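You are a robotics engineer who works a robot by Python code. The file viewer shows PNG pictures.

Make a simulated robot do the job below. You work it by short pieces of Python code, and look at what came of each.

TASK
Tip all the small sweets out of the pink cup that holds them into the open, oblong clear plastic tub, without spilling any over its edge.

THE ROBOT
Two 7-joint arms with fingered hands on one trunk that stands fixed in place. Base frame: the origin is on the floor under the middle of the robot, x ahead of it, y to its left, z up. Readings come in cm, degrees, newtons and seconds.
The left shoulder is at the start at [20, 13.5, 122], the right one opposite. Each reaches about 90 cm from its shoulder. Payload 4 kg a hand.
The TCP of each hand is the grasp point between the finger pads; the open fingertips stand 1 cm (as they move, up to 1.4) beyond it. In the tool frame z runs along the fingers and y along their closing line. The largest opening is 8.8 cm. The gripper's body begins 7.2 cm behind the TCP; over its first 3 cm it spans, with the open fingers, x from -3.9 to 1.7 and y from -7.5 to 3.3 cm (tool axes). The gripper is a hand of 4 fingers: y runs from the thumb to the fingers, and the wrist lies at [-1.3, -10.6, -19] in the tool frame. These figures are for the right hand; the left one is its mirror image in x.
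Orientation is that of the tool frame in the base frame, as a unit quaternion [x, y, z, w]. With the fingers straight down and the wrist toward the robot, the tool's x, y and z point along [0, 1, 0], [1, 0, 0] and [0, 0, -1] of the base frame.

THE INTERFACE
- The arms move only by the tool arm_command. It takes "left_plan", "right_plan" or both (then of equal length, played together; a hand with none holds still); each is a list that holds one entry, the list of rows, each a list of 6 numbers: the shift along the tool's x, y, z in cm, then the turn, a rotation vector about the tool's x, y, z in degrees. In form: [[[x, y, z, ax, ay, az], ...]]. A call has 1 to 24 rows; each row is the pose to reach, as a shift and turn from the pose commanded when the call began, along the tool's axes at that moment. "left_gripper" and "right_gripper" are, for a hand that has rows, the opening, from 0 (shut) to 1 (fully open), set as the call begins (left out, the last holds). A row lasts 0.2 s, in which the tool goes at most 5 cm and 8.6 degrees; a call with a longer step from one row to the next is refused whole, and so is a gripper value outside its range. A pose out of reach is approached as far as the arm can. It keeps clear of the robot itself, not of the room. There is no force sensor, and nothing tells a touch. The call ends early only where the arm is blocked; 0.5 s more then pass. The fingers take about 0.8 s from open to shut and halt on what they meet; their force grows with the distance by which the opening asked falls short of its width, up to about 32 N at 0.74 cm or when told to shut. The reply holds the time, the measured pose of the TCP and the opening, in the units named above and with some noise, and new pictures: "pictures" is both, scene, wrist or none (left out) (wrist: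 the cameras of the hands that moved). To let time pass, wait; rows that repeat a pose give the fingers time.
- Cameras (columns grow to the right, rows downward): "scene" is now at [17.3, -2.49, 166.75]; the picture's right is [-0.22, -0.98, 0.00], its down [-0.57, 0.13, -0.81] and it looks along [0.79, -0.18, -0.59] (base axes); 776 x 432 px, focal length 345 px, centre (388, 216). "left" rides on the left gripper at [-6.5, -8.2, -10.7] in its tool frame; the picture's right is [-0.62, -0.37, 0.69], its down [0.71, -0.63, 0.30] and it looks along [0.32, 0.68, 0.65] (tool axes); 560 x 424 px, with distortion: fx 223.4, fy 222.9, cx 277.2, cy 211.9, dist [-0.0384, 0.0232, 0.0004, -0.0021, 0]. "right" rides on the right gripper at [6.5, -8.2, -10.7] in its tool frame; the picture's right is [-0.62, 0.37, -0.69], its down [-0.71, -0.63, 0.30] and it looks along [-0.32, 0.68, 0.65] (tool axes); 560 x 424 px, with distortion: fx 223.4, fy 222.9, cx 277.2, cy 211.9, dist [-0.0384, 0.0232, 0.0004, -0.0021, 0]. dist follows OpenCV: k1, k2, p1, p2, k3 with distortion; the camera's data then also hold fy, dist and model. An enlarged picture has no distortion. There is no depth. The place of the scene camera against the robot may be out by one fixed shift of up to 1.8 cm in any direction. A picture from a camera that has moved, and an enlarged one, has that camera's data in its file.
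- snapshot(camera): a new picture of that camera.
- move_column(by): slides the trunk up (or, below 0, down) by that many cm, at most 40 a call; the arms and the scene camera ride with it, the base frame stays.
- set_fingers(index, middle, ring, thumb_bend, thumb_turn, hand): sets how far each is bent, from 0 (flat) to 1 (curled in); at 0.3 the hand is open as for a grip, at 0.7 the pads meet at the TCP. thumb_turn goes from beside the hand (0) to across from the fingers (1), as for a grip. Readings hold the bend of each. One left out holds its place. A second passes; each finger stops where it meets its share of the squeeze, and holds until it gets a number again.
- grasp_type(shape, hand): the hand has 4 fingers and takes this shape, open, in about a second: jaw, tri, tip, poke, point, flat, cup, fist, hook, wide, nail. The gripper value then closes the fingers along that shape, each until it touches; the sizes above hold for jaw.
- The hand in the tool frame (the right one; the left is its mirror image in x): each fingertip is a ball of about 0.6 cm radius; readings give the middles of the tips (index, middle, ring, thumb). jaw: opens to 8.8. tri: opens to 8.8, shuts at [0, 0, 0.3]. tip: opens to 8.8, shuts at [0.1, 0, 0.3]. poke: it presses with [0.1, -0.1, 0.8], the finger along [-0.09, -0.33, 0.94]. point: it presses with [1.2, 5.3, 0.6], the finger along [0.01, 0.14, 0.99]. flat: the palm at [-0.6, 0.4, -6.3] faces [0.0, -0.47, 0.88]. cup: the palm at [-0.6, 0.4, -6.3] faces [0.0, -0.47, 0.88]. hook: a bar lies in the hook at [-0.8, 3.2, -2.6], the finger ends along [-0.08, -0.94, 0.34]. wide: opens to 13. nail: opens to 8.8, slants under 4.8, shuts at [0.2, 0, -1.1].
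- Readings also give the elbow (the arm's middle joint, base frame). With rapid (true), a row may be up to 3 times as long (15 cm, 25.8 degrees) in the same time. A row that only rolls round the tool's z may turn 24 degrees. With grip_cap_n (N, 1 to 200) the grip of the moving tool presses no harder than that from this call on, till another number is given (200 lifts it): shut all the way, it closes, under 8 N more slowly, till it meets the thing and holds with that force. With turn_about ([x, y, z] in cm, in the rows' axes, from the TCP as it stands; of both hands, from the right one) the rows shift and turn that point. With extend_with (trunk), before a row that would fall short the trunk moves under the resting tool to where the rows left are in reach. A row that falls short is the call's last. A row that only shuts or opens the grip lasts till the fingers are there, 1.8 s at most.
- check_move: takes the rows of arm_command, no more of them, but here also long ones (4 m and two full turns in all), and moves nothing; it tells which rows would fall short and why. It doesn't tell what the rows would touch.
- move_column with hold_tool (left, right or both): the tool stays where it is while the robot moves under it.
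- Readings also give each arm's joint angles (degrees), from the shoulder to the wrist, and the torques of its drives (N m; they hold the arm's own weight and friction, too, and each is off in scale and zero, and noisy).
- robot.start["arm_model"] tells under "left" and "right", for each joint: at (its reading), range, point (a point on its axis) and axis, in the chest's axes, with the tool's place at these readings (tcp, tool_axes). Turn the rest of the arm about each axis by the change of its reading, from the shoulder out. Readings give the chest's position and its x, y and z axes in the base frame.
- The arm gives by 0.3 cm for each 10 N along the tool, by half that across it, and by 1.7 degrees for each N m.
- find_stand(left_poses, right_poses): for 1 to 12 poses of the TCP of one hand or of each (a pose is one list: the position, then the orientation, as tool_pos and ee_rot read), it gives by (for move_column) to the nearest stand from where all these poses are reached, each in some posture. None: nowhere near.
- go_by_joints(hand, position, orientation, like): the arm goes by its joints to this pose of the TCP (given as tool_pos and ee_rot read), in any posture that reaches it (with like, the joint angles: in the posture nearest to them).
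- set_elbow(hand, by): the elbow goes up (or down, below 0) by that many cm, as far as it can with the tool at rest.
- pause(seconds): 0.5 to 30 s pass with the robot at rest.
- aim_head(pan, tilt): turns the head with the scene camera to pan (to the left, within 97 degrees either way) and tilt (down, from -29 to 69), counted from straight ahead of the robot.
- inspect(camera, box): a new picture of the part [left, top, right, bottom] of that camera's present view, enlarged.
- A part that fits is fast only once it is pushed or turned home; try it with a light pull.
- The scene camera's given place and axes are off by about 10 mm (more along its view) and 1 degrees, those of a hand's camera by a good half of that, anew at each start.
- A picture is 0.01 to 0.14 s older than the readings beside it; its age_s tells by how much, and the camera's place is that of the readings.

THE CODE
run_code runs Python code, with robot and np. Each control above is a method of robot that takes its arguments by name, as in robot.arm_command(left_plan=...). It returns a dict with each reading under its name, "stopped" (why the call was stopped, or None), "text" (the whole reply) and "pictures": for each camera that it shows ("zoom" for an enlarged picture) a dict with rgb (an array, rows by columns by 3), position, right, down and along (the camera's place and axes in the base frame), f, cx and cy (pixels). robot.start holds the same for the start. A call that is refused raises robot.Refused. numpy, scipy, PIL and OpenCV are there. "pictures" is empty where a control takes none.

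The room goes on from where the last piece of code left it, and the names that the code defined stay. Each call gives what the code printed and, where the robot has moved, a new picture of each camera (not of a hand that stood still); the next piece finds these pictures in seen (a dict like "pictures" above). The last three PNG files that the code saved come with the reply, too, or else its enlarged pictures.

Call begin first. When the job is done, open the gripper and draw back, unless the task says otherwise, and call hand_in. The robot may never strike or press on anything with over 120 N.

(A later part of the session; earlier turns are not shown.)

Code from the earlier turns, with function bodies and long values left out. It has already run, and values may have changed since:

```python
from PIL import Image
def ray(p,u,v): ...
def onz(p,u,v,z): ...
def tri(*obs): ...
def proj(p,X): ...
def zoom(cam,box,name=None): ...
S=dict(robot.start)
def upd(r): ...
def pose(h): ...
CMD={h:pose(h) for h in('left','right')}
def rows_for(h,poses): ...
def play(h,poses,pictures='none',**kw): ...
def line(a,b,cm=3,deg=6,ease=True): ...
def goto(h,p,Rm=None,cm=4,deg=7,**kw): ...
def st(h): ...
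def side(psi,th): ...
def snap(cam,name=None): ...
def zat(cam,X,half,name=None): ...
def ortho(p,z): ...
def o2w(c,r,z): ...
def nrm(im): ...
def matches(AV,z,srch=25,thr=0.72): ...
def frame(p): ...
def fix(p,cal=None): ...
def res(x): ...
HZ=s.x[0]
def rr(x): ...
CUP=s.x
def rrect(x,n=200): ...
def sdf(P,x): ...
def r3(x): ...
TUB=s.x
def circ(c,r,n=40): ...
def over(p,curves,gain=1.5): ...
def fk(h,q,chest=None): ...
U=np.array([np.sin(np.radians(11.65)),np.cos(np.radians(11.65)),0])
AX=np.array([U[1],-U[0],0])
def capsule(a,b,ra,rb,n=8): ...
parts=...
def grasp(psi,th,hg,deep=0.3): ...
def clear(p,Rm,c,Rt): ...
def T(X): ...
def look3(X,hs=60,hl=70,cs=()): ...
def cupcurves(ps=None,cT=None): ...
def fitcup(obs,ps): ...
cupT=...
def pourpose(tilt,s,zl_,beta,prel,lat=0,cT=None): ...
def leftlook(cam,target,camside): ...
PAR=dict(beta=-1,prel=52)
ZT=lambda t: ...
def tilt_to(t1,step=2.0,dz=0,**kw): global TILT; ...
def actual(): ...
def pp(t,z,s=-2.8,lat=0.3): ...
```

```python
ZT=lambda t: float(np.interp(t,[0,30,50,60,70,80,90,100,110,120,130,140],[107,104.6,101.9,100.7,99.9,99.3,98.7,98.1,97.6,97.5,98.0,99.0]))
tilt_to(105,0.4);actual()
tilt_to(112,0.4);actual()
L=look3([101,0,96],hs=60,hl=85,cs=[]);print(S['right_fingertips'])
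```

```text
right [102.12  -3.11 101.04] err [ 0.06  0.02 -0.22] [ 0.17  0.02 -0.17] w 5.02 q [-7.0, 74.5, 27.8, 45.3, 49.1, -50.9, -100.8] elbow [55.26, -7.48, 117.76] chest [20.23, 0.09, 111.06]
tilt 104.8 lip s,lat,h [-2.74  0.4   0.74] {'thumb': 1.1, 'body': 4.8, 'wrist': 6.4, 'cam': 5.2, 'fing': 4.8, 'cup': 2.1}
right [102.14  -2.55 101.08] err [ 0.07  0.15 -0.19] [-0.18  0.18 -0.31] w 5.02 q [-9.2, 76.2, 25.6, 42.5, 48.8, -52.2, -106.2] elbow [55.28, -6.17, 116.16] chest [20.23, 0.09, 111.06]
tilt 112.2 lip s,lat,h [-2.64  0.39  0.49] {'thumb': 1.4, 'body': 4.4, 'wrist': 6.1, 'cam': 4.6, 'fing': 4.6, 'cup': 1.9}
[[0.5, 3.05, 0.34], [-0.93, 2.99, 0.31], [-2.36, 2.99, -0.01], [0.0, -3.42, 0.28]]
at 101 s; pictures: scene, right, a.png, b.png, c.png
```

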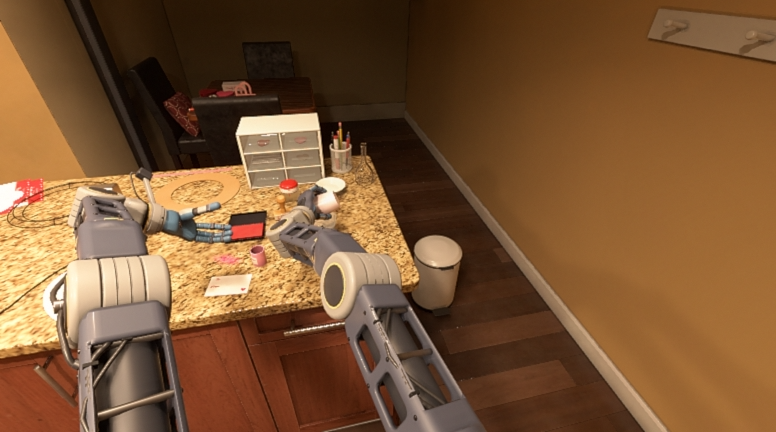

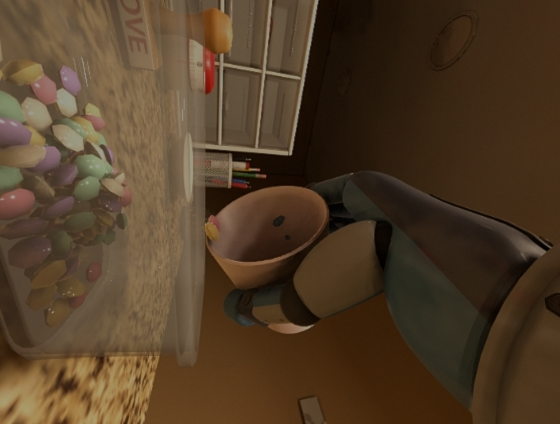

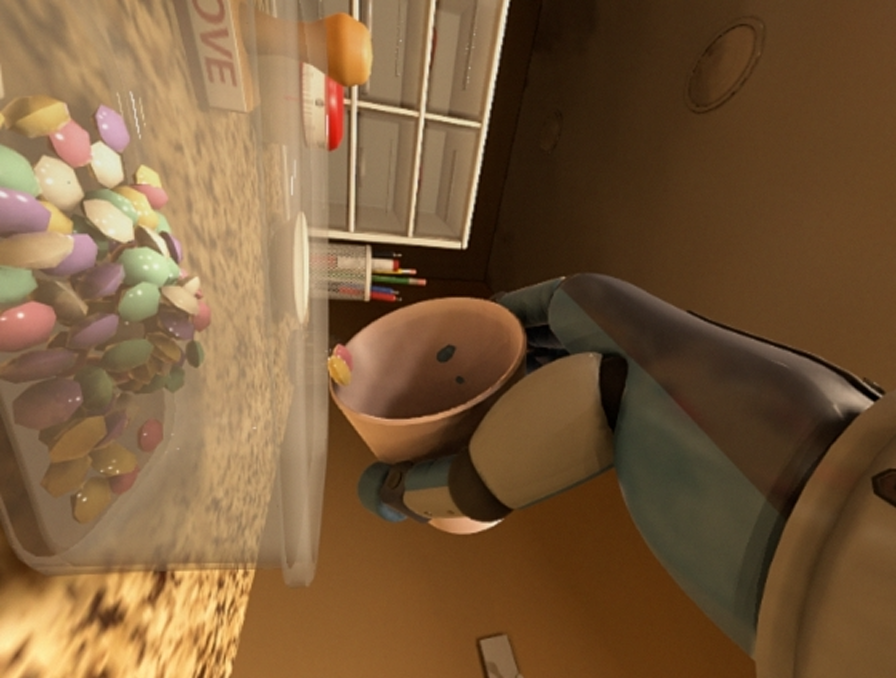

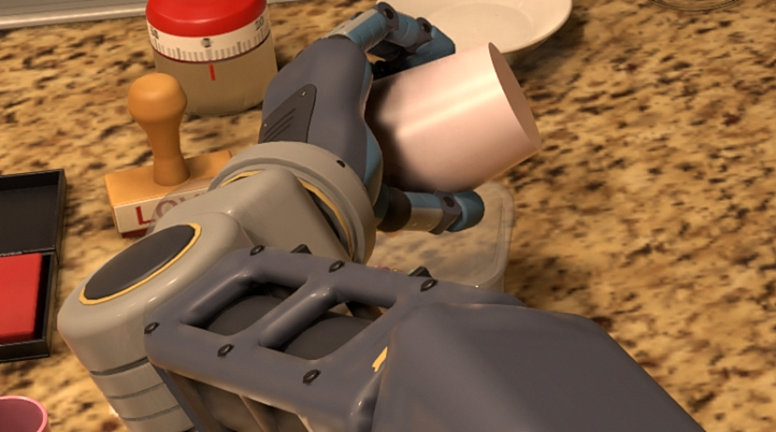

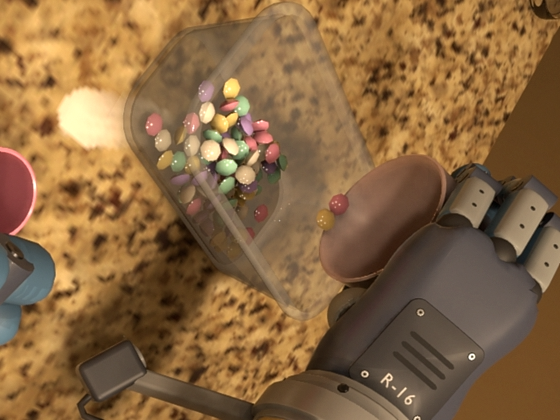

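```python
tilt_to(122,0.7);actual()
tilt_to(130,0.7);actual()
upd(robot.pause(seconds=1))
L=look3([101,0,96],hs=60,hl=85,cs=[]);print(S['right_fingertips'])
```

```text
right [102.08  -2.04 101.42] err [-0.   -0.01 -0.18] [-0.09  0.01 -0.2 ] w 5.02 q [-11.9, 78.6, 22.4, 38.7, 47.7, -53.8, -112.8] elbow [54.93, -4.95, 114.7] chest [20.23, 0.09, 111.06]
tilt 122.1 lip s,lat,h [-2.81  0.35  0.53] {'thumb': 1.9, 'body': 4.1, 'wrist': 5.7, 'cam': 3.3, 'fing': 4.8, 'cup': 1.9}
right [102.22  -1.39 101.97] err [ 0.13  0.07 -0.18] [-0.04  0.14 -0.26] w 5.02 q [-13.8, 80.5, 20.2, 35.4, 47.3, -54.3, -119.2] elbow [54.86, -3.61, 113.57] chest [20.23, 0.09, 111.06]
tilt 130.0 lip s,lat,h [-2.7   0.45  0.93] {'thumb': 2.7, 'body': 4.0, 'wrist': 5.4, 'cam': 2.7, 'fing': 5.1, 'cup': 2.1}
[[0.5, 3.05, 0.34], [-0.93, 2.99, 0.31], [-2.36, 2.99, -0.01], [0.0, -3.42, 0.28]]
at 108 s; pictures: scene, right, a.png, b.png, c.png
```

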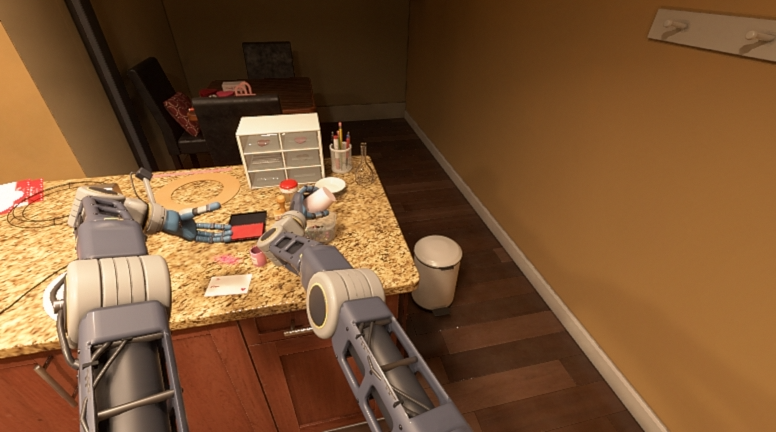

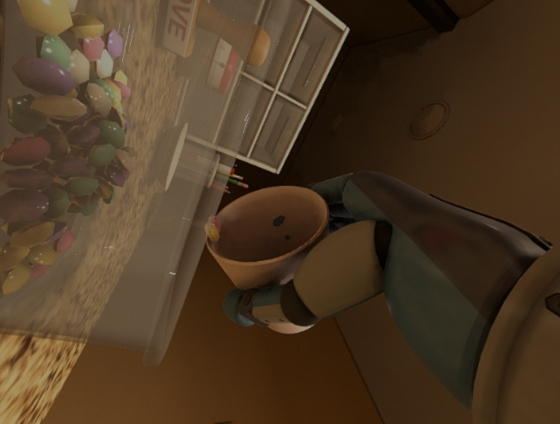

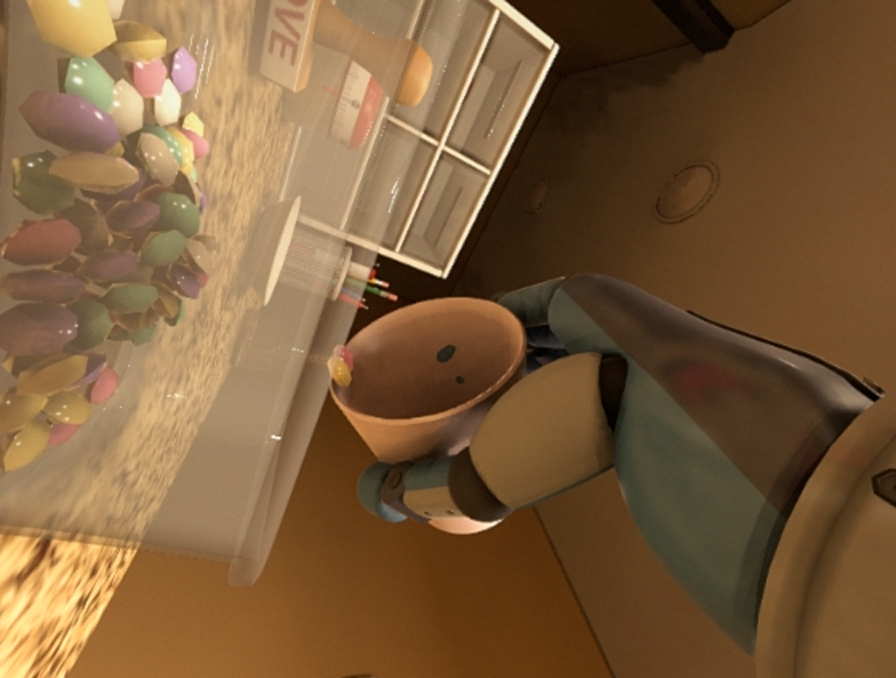

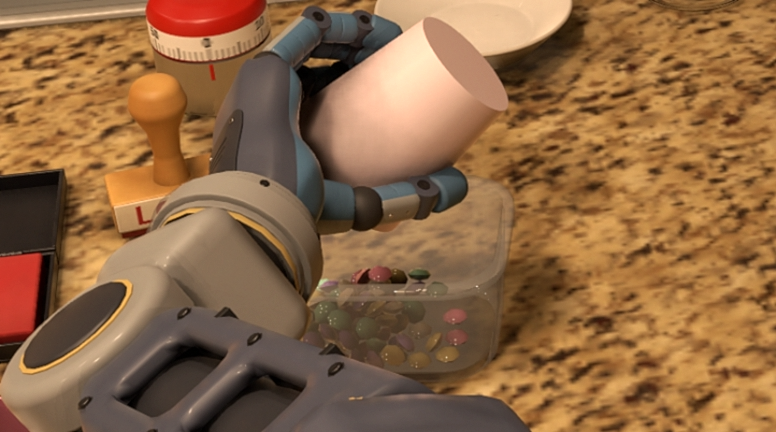

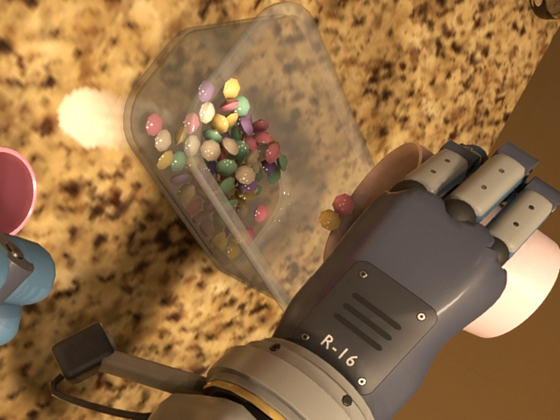

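```python
z1=zoom('right',[185,205,255,258],'a.png')
rimc=cupcurves()[0];lip=rimc[rimc[:,2].argmin()]
snap('left');z2=zat('left',lip,24,'b.png')
for beta,prel in((-1,52),(3,60),(5,66)):
    print(beta,prel)
    for tilt in(130,140,150,160,170):
        for zl_ in np.arange(106,94,-.25):
            P=pourpose(tilt,-2.8,zl_,beta,prel,lat=.3);o=clear(*P)
            if min(o.values())<1.2:break
        w=P[0]+P[1].apply([-1.3,-10.6,-19])
        print(' ',tilt,zl_,min(o,key=o.get),'tcp',P[0],'wrist',w,round(np.linalg.norm(w-[20.2,-13.5,111]),1),'cam',P[0]+P[1].apply([6.5,-8.2,-10.7]))
```

```text
-1 52
  130 96.25 cam tcp [102.09  -1.46 100.4 ] wrist [ 82.9    8.69 102.29] 67.1 cam [91.05  6.56 94.26]
  140 97.5 cam tcp [102.11  -0.72 101.73] wrist [ 82.91   9.6  101.89] 67.5 cam [91.04  6.11 94.32]
  150 98.5 cam tcp [102.12   0.01 102.68] wrist [ 82.92  10.21 101.1 ] 67.8 cam [91.03  5.46 94.23]
  160 99.5 cam tcp [102.13   0.73 103.51] wrist [ 82.93  10.51 100.23] 68.0 cam [91.01  4.63 94.27]
  170 100.5 cam tcp [102.14   1.4  104.21] wrist [82.93 10.47 99.35] 68.2 cam [91.    3.64 94.47]
3 60
  130 96.0 cup tcp [102.05  -1.47 100.1 ] wrist [ 83.37   9.07 103.99] 67.4 cam [90.57  6.76 95.14]
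  140 96.5 cam tcp [102.01  -0.74 100.68] wrist [ 83.3   10.29 102.52] 68.0 cam [90.59  6.5  94.27]
  150 97.75 cam tcp [101.97  -0.02 101.9 ] wrist [ 83.26  11.15 101.62] 68.4 cam [90.61  5.99 94.22]
  160 99.0 cam tcp [101.93   0.69 102.98] wrist [ 83.23  11.63 100.61] 68.6 cam [90.65  5.27 94.28]
  170 100.25 cam tcp [101.9    1.36 103.95] wrist [83.23 11.71 99.54] 68.8 cam [90.7   4.36 94.48]
5 66
  130 96.0 cup tcp [101.99  -1.49 100.06] wrist [ 84.03   9.67 105.36] 68.1 cam [90.43  7.1  95.98]
  140 96.5 cup tcp [101.93  -0.77 100.66] wrist [ 83.91  11.11 103.68] 68.7 cam [90.44  6.96 94.98]
  150 97.0 cam tcp [101.87  -0.05 101.12] wrist [ 83.82  12.15 101.77] 69.2 cam [90.48  6.57 94.02]
  160 98.75 cam tcp [101.81   0.66 102.72] wrist [ 83.76  12.76 100.97] 69.5 cam [90.53  5.93 94.41]
  170 100.0 cam tcp [101.75   1.32 103.69] wrist [83.75 12.92 99.6 ] 69.8 cam [90.61  5.07 94.42]
at 108 s; pictures: a.png, b.png
```

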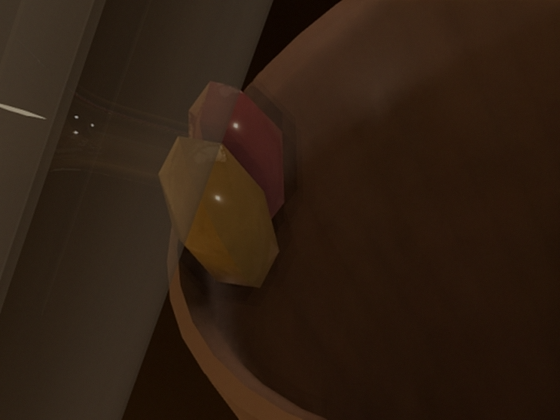

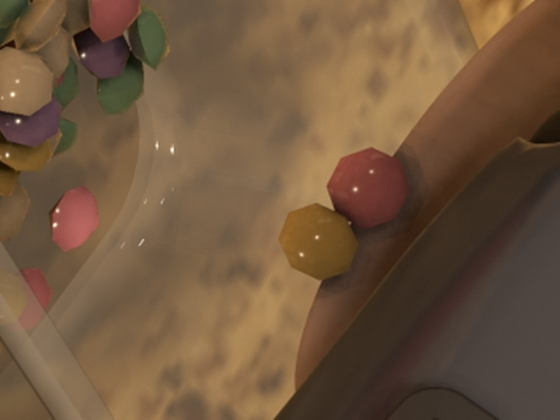

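```python
ZT=lambda t: float(np.interp(t,[0,30,50,60,70,80,90,100,110,120,130,140,150,160,170],[107,104.6,101.9,100.7,99.9,99.3,98.7,98.1,97.6,97.5,98.0,98.5,99.2,100.2,101.2]))
def pp(t,z,s=None,lat=None):
    s=np.interp(t,[130,150],[-2.8,-3.8]) if s is None else s
    lat=np.interp(t,[130,150],[.3,0]) if lat is None else lat
    return pourpose(t,s,z,lat=lat,**PAR)[:2]
print(robot.check_move(right_plan=[rows_for('right',[pp(t,ZT(t)) for t in(135,140,145,150,155,160,165,170)])])['text'])
tilt_to(140,1.2);actual()
tilt_to(150,1.2);actual()
upd(robot.pause(seconds=1))
L=look3([101,0,96],hs=60,hl=85,cs=[]);print(S['right_fingertips'])
```

```text
every row is in reach
right fingertips at the last pose, as now bent (base frame): [[104.4, 1.9, 104.4], [104.1, 2.2, 105.8], [103.6, 2.8, 107.0], [99.1, -1.7, 104.6]]
right [101.96  -1.15 102.63] err [ 0.1   0.03 -0.1 ] [ 0.11  0.22 -0.17] w 5.02 q [-15.2, 81.1, 16.9, 35.2, 45.3, -55.7, -124.6] elbow [54.51, -3.1, 113.04] chest [20.23, 0.09, 111.06]
tilt 139.9 lip s,lat,h [-3.23  0.27  1.51] {'thumb': 3.0, 'body': 3.9, 'wrist': 5.2, 'cam': 2.1, 'fing': 5.4, 'cup': 2.5}
right [101.59  -0.72 103.17] err [-0.03  0.19 -0.21] [-0.38 -0.01 -0.19] w 5.02 q [-16.4, 82.0, 13.4, 35.1, 43.0, -57.0, -129.6] elbow [54.62, -2.23, 112.47] chest [20.23, 0.09, 111.06]
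tilt 150.4 lip s,lat,h [-3.64 -0.02  2.1 ] {'thumb': 3.1, 'body': 3.7, 'wrist': 4.6, 'cam': 1.5, 'fing': 5.3, 'cup': 2.8}
[[0.5, 3.05, 0.34], [-0.93, 2.99, 0.31], [-2.36, 2.99, -0.01], [0.0, -3.42, 0.28]]
at 113 s; pictures: scene, right, a.png, b.png, c.png
```

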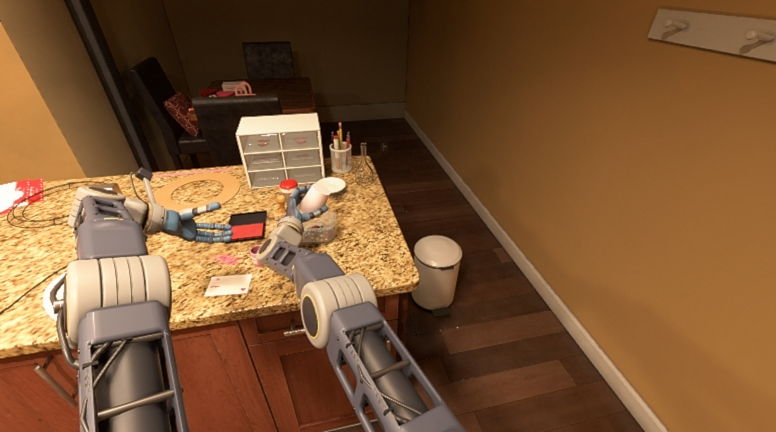

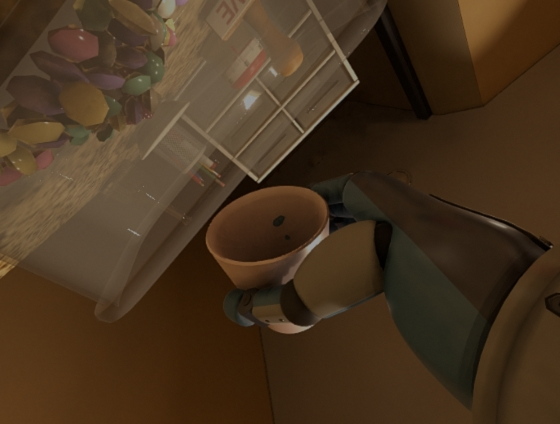

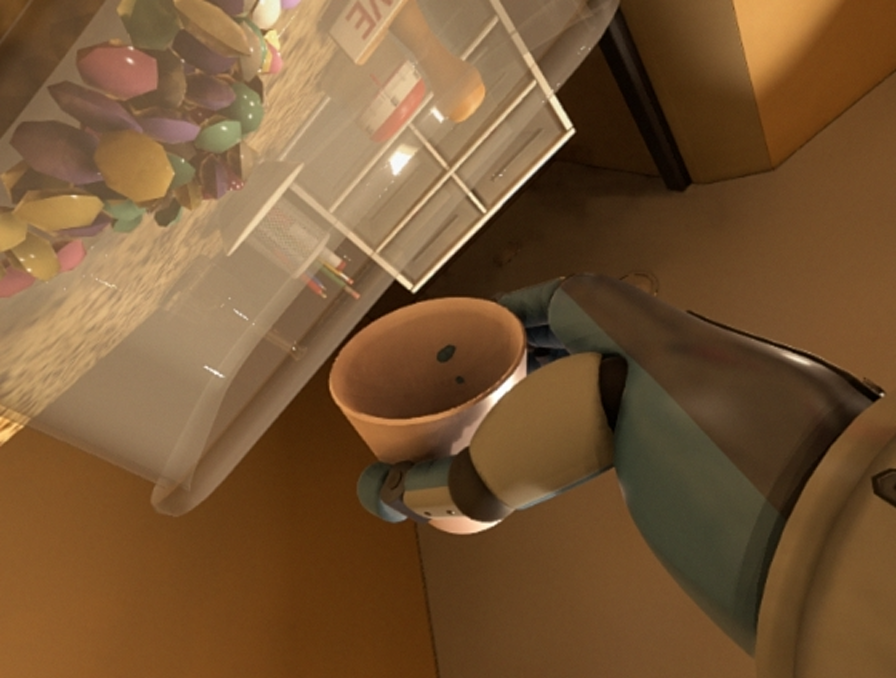

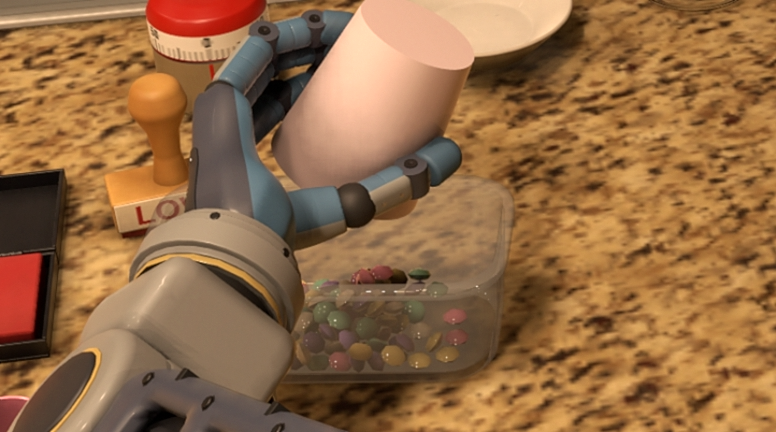

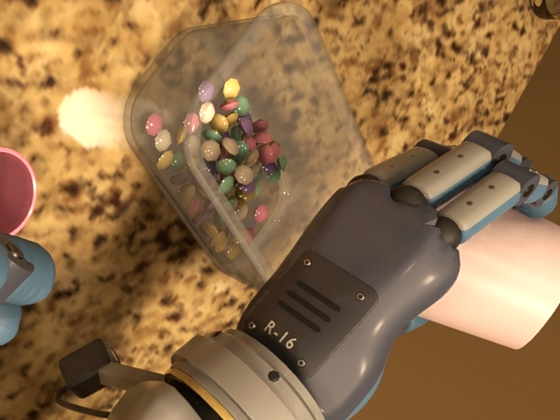

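```python
goto('right',*pp(150,ZT(150)+1.5),cm=1)
tilt_to(58,3,dz=1.5);actual()
snap('left');p,Rm=pose('right');z2=zat('left',p+Rm.apply(cupT[0]),40);Image.fromarray(over(z2,[],1.5)).save('a.png')
z2=zat('left',[101,2,93],70,'b.png')
```

```text
right [101.72  -0.71 104.56] err [ 0.1   0.2  -0.32] [-0.23  0.11 -0.24] w 5.02 q [-16.2, 80.1, 13.6, 36.4, 43.5, -56.8, -130.3] elbow [54.31, -2.56, 113.82] chest [20.23, 0.09, 111.06]
right [101.99  -4.73 102.8 ] err [-0.04  0.11 -0.14] [-0.14  0.04 -0.21] w 5.02 q [9.0, 68.7, 44.8, 57.0, 51.0, -37.8, -71.6] elbow [54.44, -16.18, 121.72] chest [20.23, 0.07, 111.06]
tilt 58.1 lip s,lat,h [-2.69  0.3   5.39] {'thumb': 2.8, 'body': 8.8, 'wrist': 9.5, 'cam': 11.1, 'fing': 6.7, 'cup': 2.2}
at 121 s; pictures: scene, right, a.png, b.png
```

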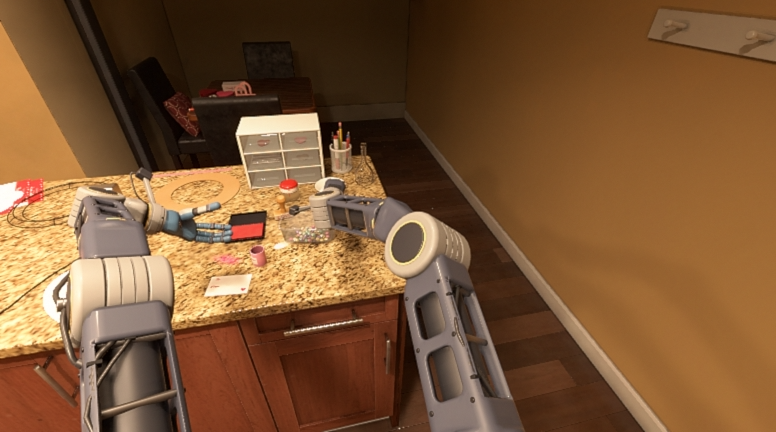

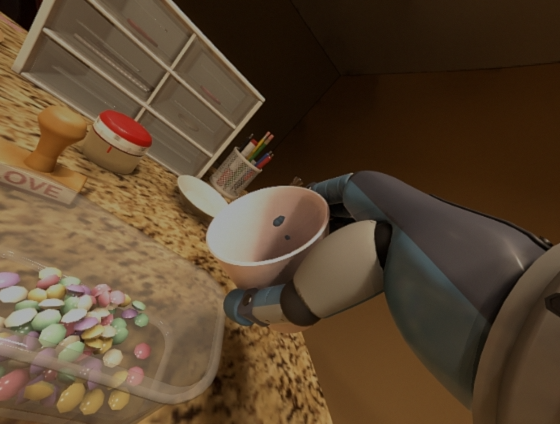

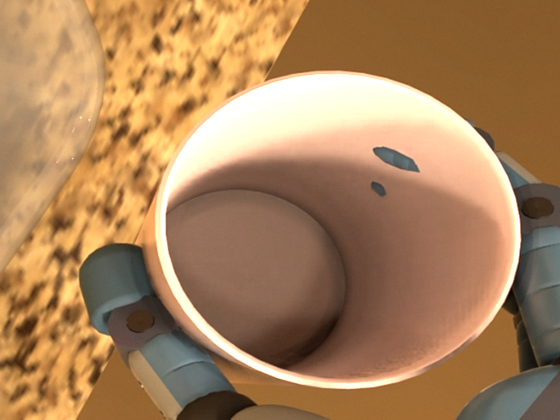

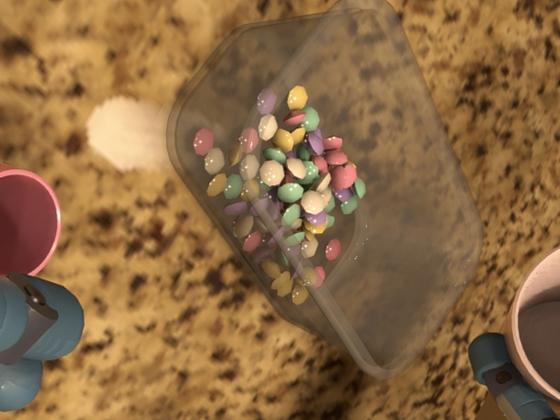

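```python
tilt_to(72,3,dz=2)
snap('left');p,Rm=pose('right');z2=zat('left',p+Rm.apply(cupT[0]),40);Image.fromarray(over(z2,[],1.5)).save('a.png')
```

```text
right [102.07  -4.51 103.19] err [ 0.03  0.08 -0.09] [-0.3  -0.12  0.01] w 5.02 q [4.3, 68.4, 39.7, 54.3, 52.0, -41.9, -81.3] elbow [54.77, -13.77, 121.76] chest [20.23, 0.07, 111.06]
at 122 s; pictures: scene, right, a.png
```

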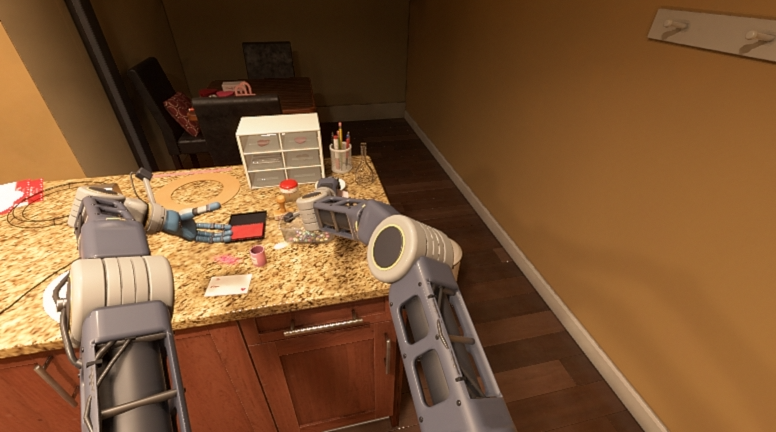

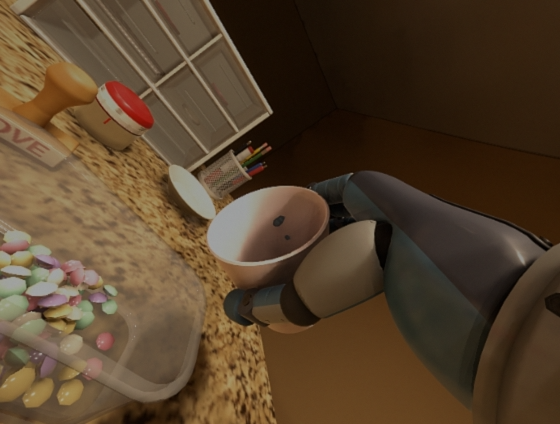

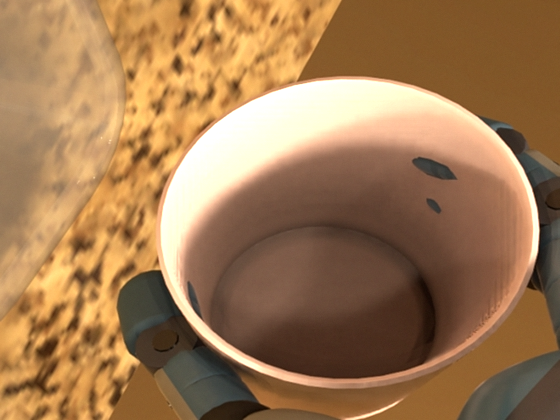

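```python
tilt_to(0,4,dz=2)
Rp=cupT[1].inv();ppos=CUP[:3]+[0,0.3,0]-Rp.apply(cupT[0])
print(ppos,{k:round((ppos+Rp.apply(P))[:,2].min()-HZ,1) for k,P in parts.items()})
goto('right',ppos+[0,0,10],Rp,cm=3,deg=4)
goto('right',ppos+[0,0,1.2],Rp,cm=2)
cs0=[circ(CUP[:3],CUP[3]),circ([CUP[0],CUP[1],HZ],2.65)]
L=look3([92,-19,95],hs=55,hl=45,cs=cupcurves())
b=cupcurves()[1];print('base z',b[:,2].min()-HZ,b[:,2].max()-HZ,b.mean(0))
```

```text
right [102.1   -3.22 105.44] err [ 0.04  0.07 -0.26] [-0.2  -0.15 -0.12] w 5.02 q [24.0, 78.3, 69.7, 60.9, 39.7, -21.1, -32.8] elbow [53.89, -24.81, 117.13] chest [20.26, 0.06, 110.88]
[ 94.13 -18.26  95.14] {'thumb': np.float64(3.0), 'body': np.float64(3.4), 'wrist': np.float64(3.7), 'cam': np.float64(12.3), 'fing': np.float64(1.5)}
right [ 94.04 -18.18 104.97] err [-0.09  0.08 -0.17] [-0.12  0.29  0.05] w 5.02 q [48.4, 78.8, 78.0, 88.5, 26.1, -37.4, -23.0] elbow [46.22, -37.35, 117.13] chest [20.27, -0.05, 110.75]
right [ 94.07 -18.16  96.08] err [-0.06  0.1  -0.26] [-0.12  0.29  0.05] w 5.02 q [48.0, 89.7, 76.6, 87.0, 13.0, -37.9, -19.7] elbow [46.97, -38.05, 110.07] chest [20.19, 0.06, 110.55]
base z 0.9272181391836938 0.9554709103720285 [ 93.35 -18.74  91.84]
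at 130 s; pictures: scene, right, a.png, b.png, c.png
```

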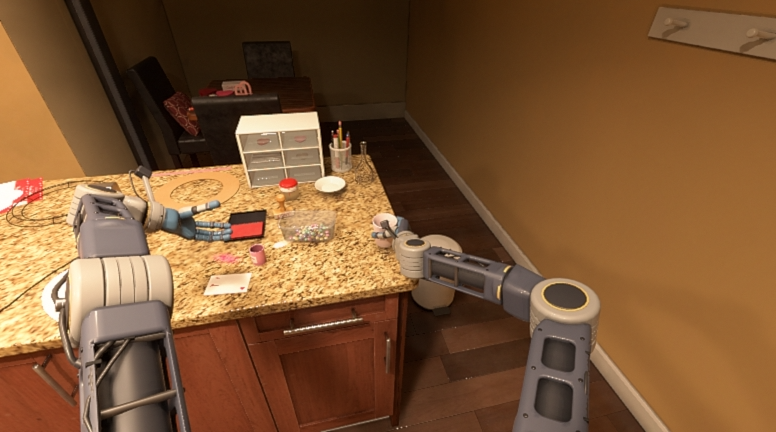

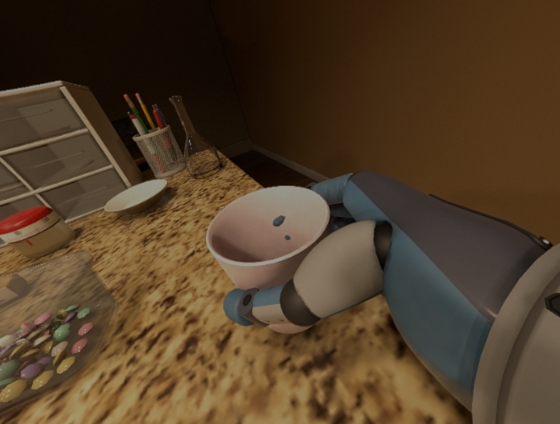

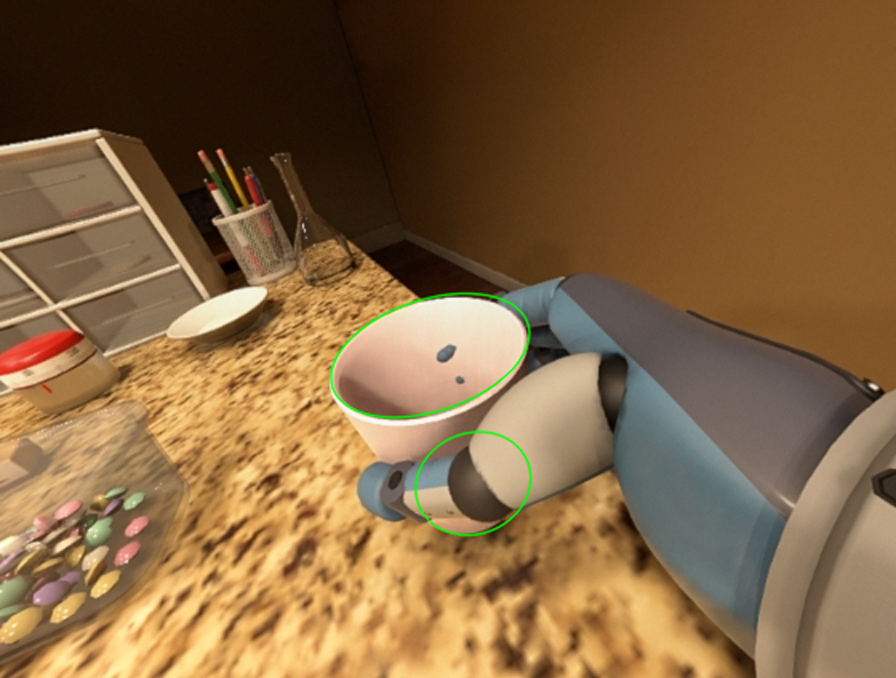

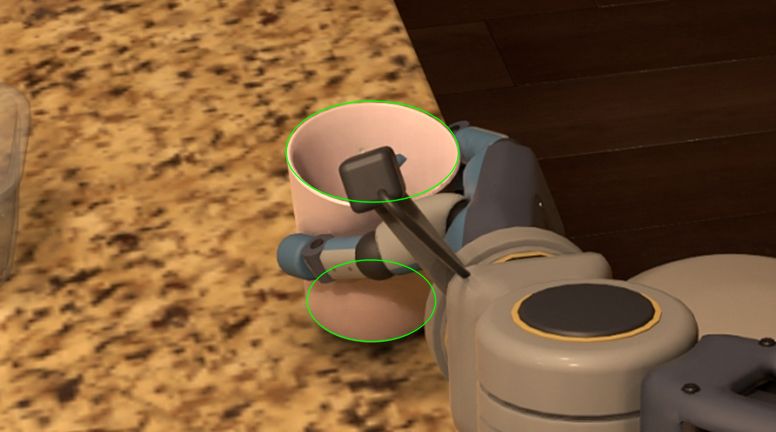

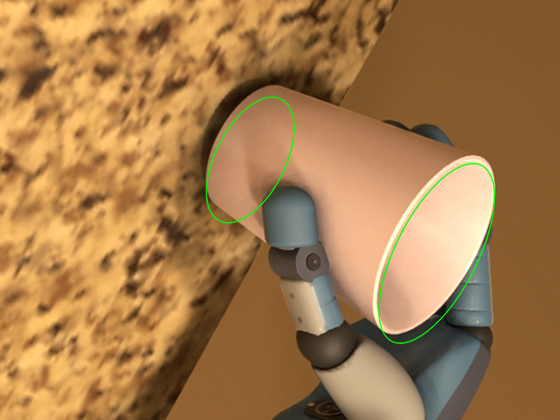

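```python
goto('right',ppos+[0,0,0.1],Rp,cm=0.3)
b=cupcurves()[1];print('base z',b[:,2].min()-HZ,b[:,2].max()-HZ,S['right_joint torques'])
PP=CMD['right']
play('right',[PP]*3,right_gripper=0.0,grip_cap_n=4);st('right')
play('right',[PP]*4,right_gripper=0.74);st('right')
play('right',[PP]*4,right_gripper=1.0);st('right')
L=look3([92,-19,95],hs=55,hl=45,cs=cs0)
```

```text
right [ 94.21 -18.2   95.06] err [ 0.08  0.06 -0.18] [-0.08  0.2   0.03] w 5.02 q [47.8, 90.7, 76.4, 86.4, 11.7, -37.7, -19.3] elbow [46.68, -37.8, 109.29] chest [20.18, 0.06, 110.56]
base z -0.08985626676137315 -0.07046696758874305 [-0.44, -17.29, 6.05, -0.31, -0.28, 0.17, -0.05]
right [ 94.22 -18.21  95.05] err [ 0.09  0.05 -0.19] [-0.08  0.2   0.03] w 5.22 q [47.8, 90.7, 76.4, 86.4, 11.7, -37.7, -19.3] elbow [46.68, -37.8, 109.29] chest [20.17, 0.06, 110.56]
right [ 94.06 -18.19  95.08] err [-0.07  0.07 -0.16] [-0.02  0.21 -0.06] w 6.61 q [47.8, 90.9, 76.4, 86.4, 11.5, -37.7, -19.2] elbow [47.02, -37.95, 109.31] chest [20.18, 0.06, 110.55]
right [ 94.06 -18.19  95.08] err [-0.07  0.07 -0.16] [-0.02  0.21 -0.06] w 8.27 q [47.8, 90.9, 76.4, 86.4, 11.5, -37.7, -19.2] elbow [47.02, -37.95, 109.31] chest [20.18, 0.06, 110.55]
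at 140 s; pictures: scene, right, a.png, b.png, c.png
```

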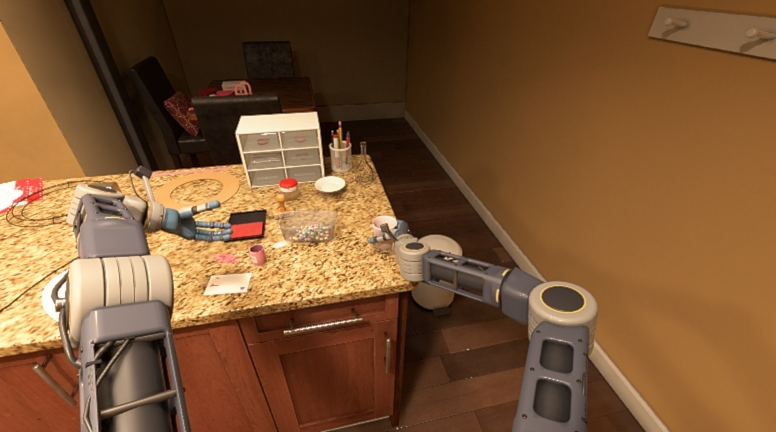

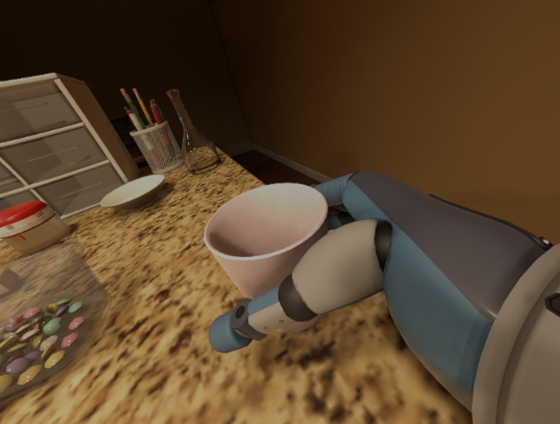

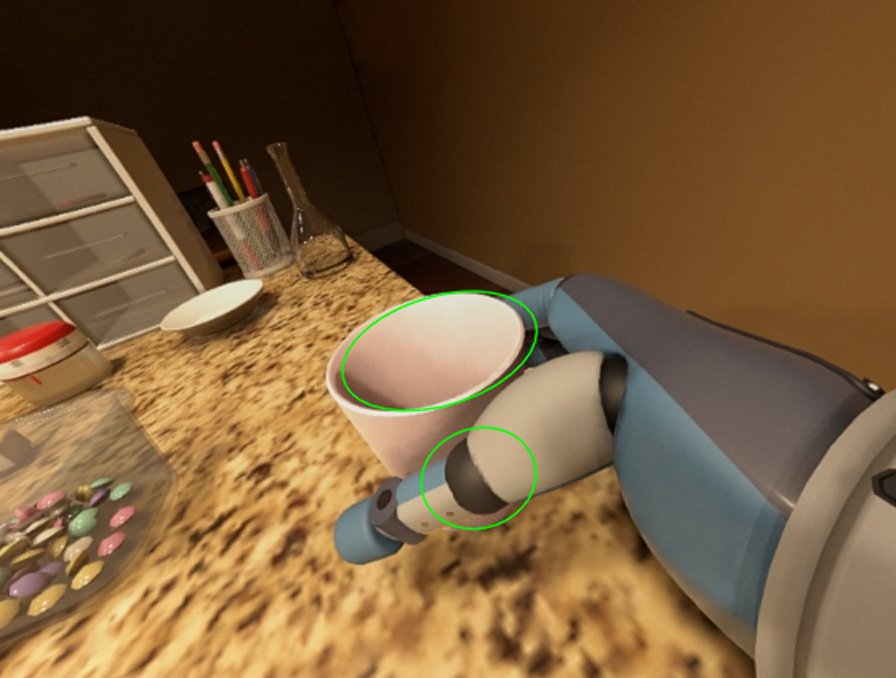

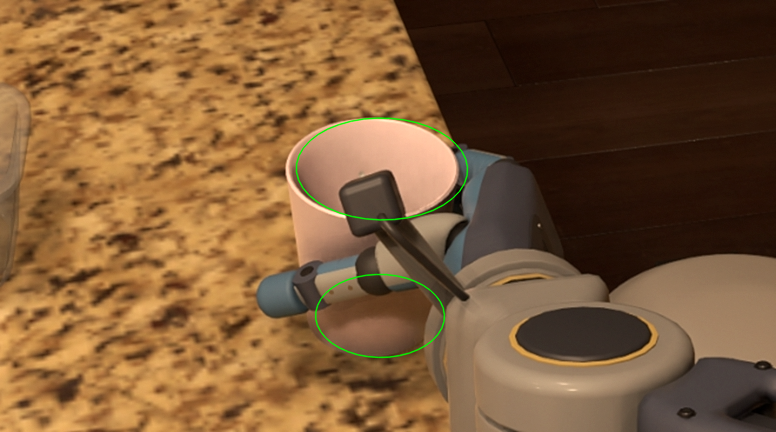

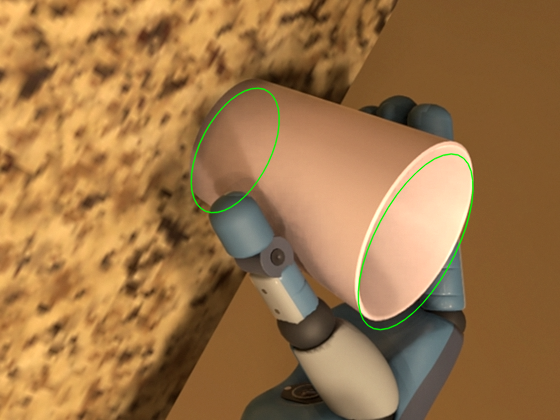

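```python
zt=Rp.apply([0,0,1]);fb=np.array([zt[0],zt[1],0]);fb/=np.linalg.norm(fb)
goto('right',PP[0]-fb*3+[0,0,0.3],cm=0.8)
goto('right',PP[0]-fb*9+[0,0,2],cm=2)
goto('right',PP[0]-fb*14+[0,0,18],cm=4)
snap('left');z=zat('left',[101,1,92],110,'c.png')
goto('left',CMD['left'][0]+[-16,8,8])
snap('right');z=zat('right',[100,-4,92],150)
Image.fromarray(over(z,[],1.5)).save('b.png')
snap('scene');z=zat('scene',[99,-3,93],95);Image.fromarray(over(z,[rrect(TUB)]+cs0,1.1)).save('a.png')
```

```text
right [ 91.77 -20.08  95.48] err [-0.03  0.06 -0.06] [-0.08  0.2   0.03] w 8.27 q [52.6, 90.1, 76.0, 91.9, 10.5, -38.4, -18.5] elbow [44.72, -39.83, 109.46] chest [20.18, 0.06, 110.55]
right [ 87.1  -23.69  96.96] err [-0.02  0.2  -0.28] [-0.08  0.2   0.03] w 8.27 q [62.1, 88.7, 76.3, 101.6, 10.1, -38.5, -19.0] elbow [40.17, -43.38, 111.25] chest [20.37, -0.05, 111.1]
right [ 83.26 -26.93 113.1 ] err [ 0.04  0.1  -0.14] [ 0.04  0.23 -0.15] w 8.27 q [71.4, 64.9, 82.5, 107.4, 34.0, -30.9, -21.4] elbow [33.79, -43.14, 126.06] chest [20.16, -0.04, 111.01]
left [ 72.16  27.89 117.74] err [-0.05 -0.33 -0.03] [0.07 0.06 0.06] w 8.76 q [17.2, 41.5, -32.4, 76.6, 69.4, 99.6, 26.6] elbow [44.51, 23.21, 136.12] chest [20.23, -0.02, 110.92]
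at 147 s; pictures: scene, right, left, c.png, b.png, a.png
```

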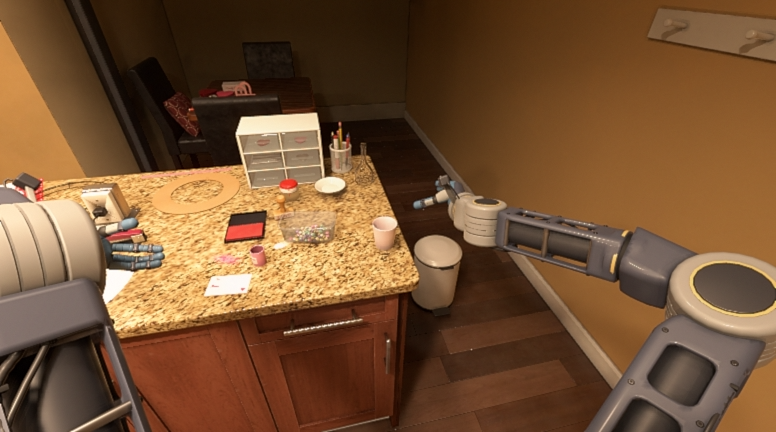

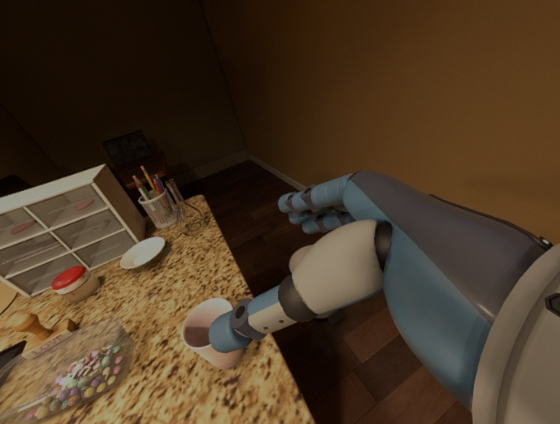

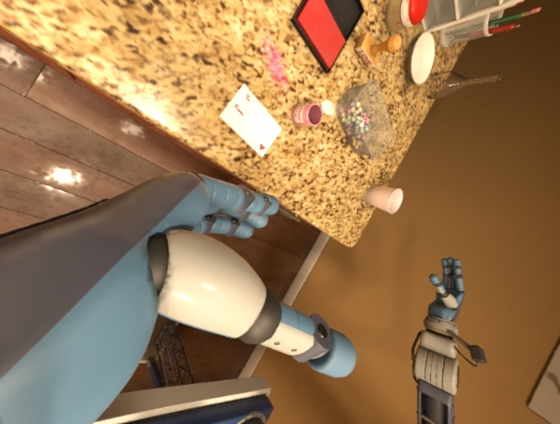

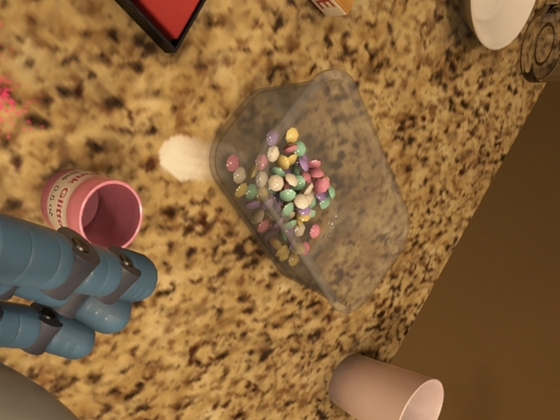

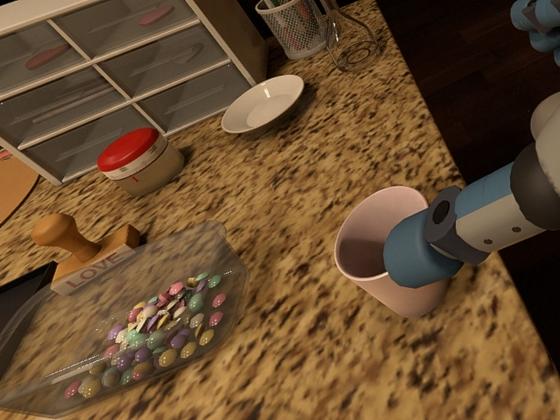

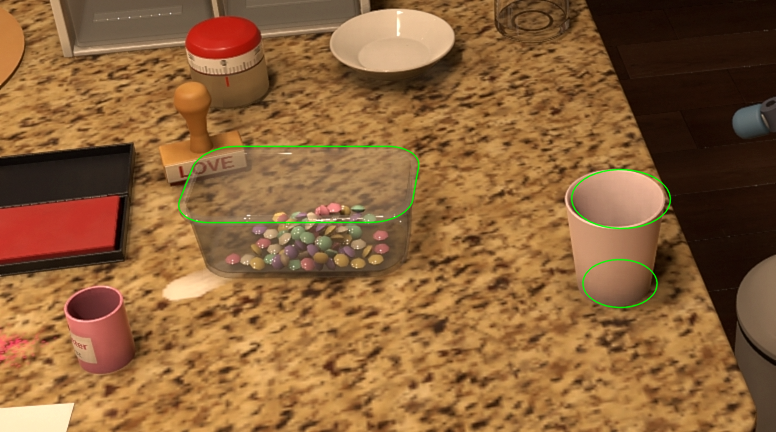

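Request:
hand_in()

```text
Handed in.
```

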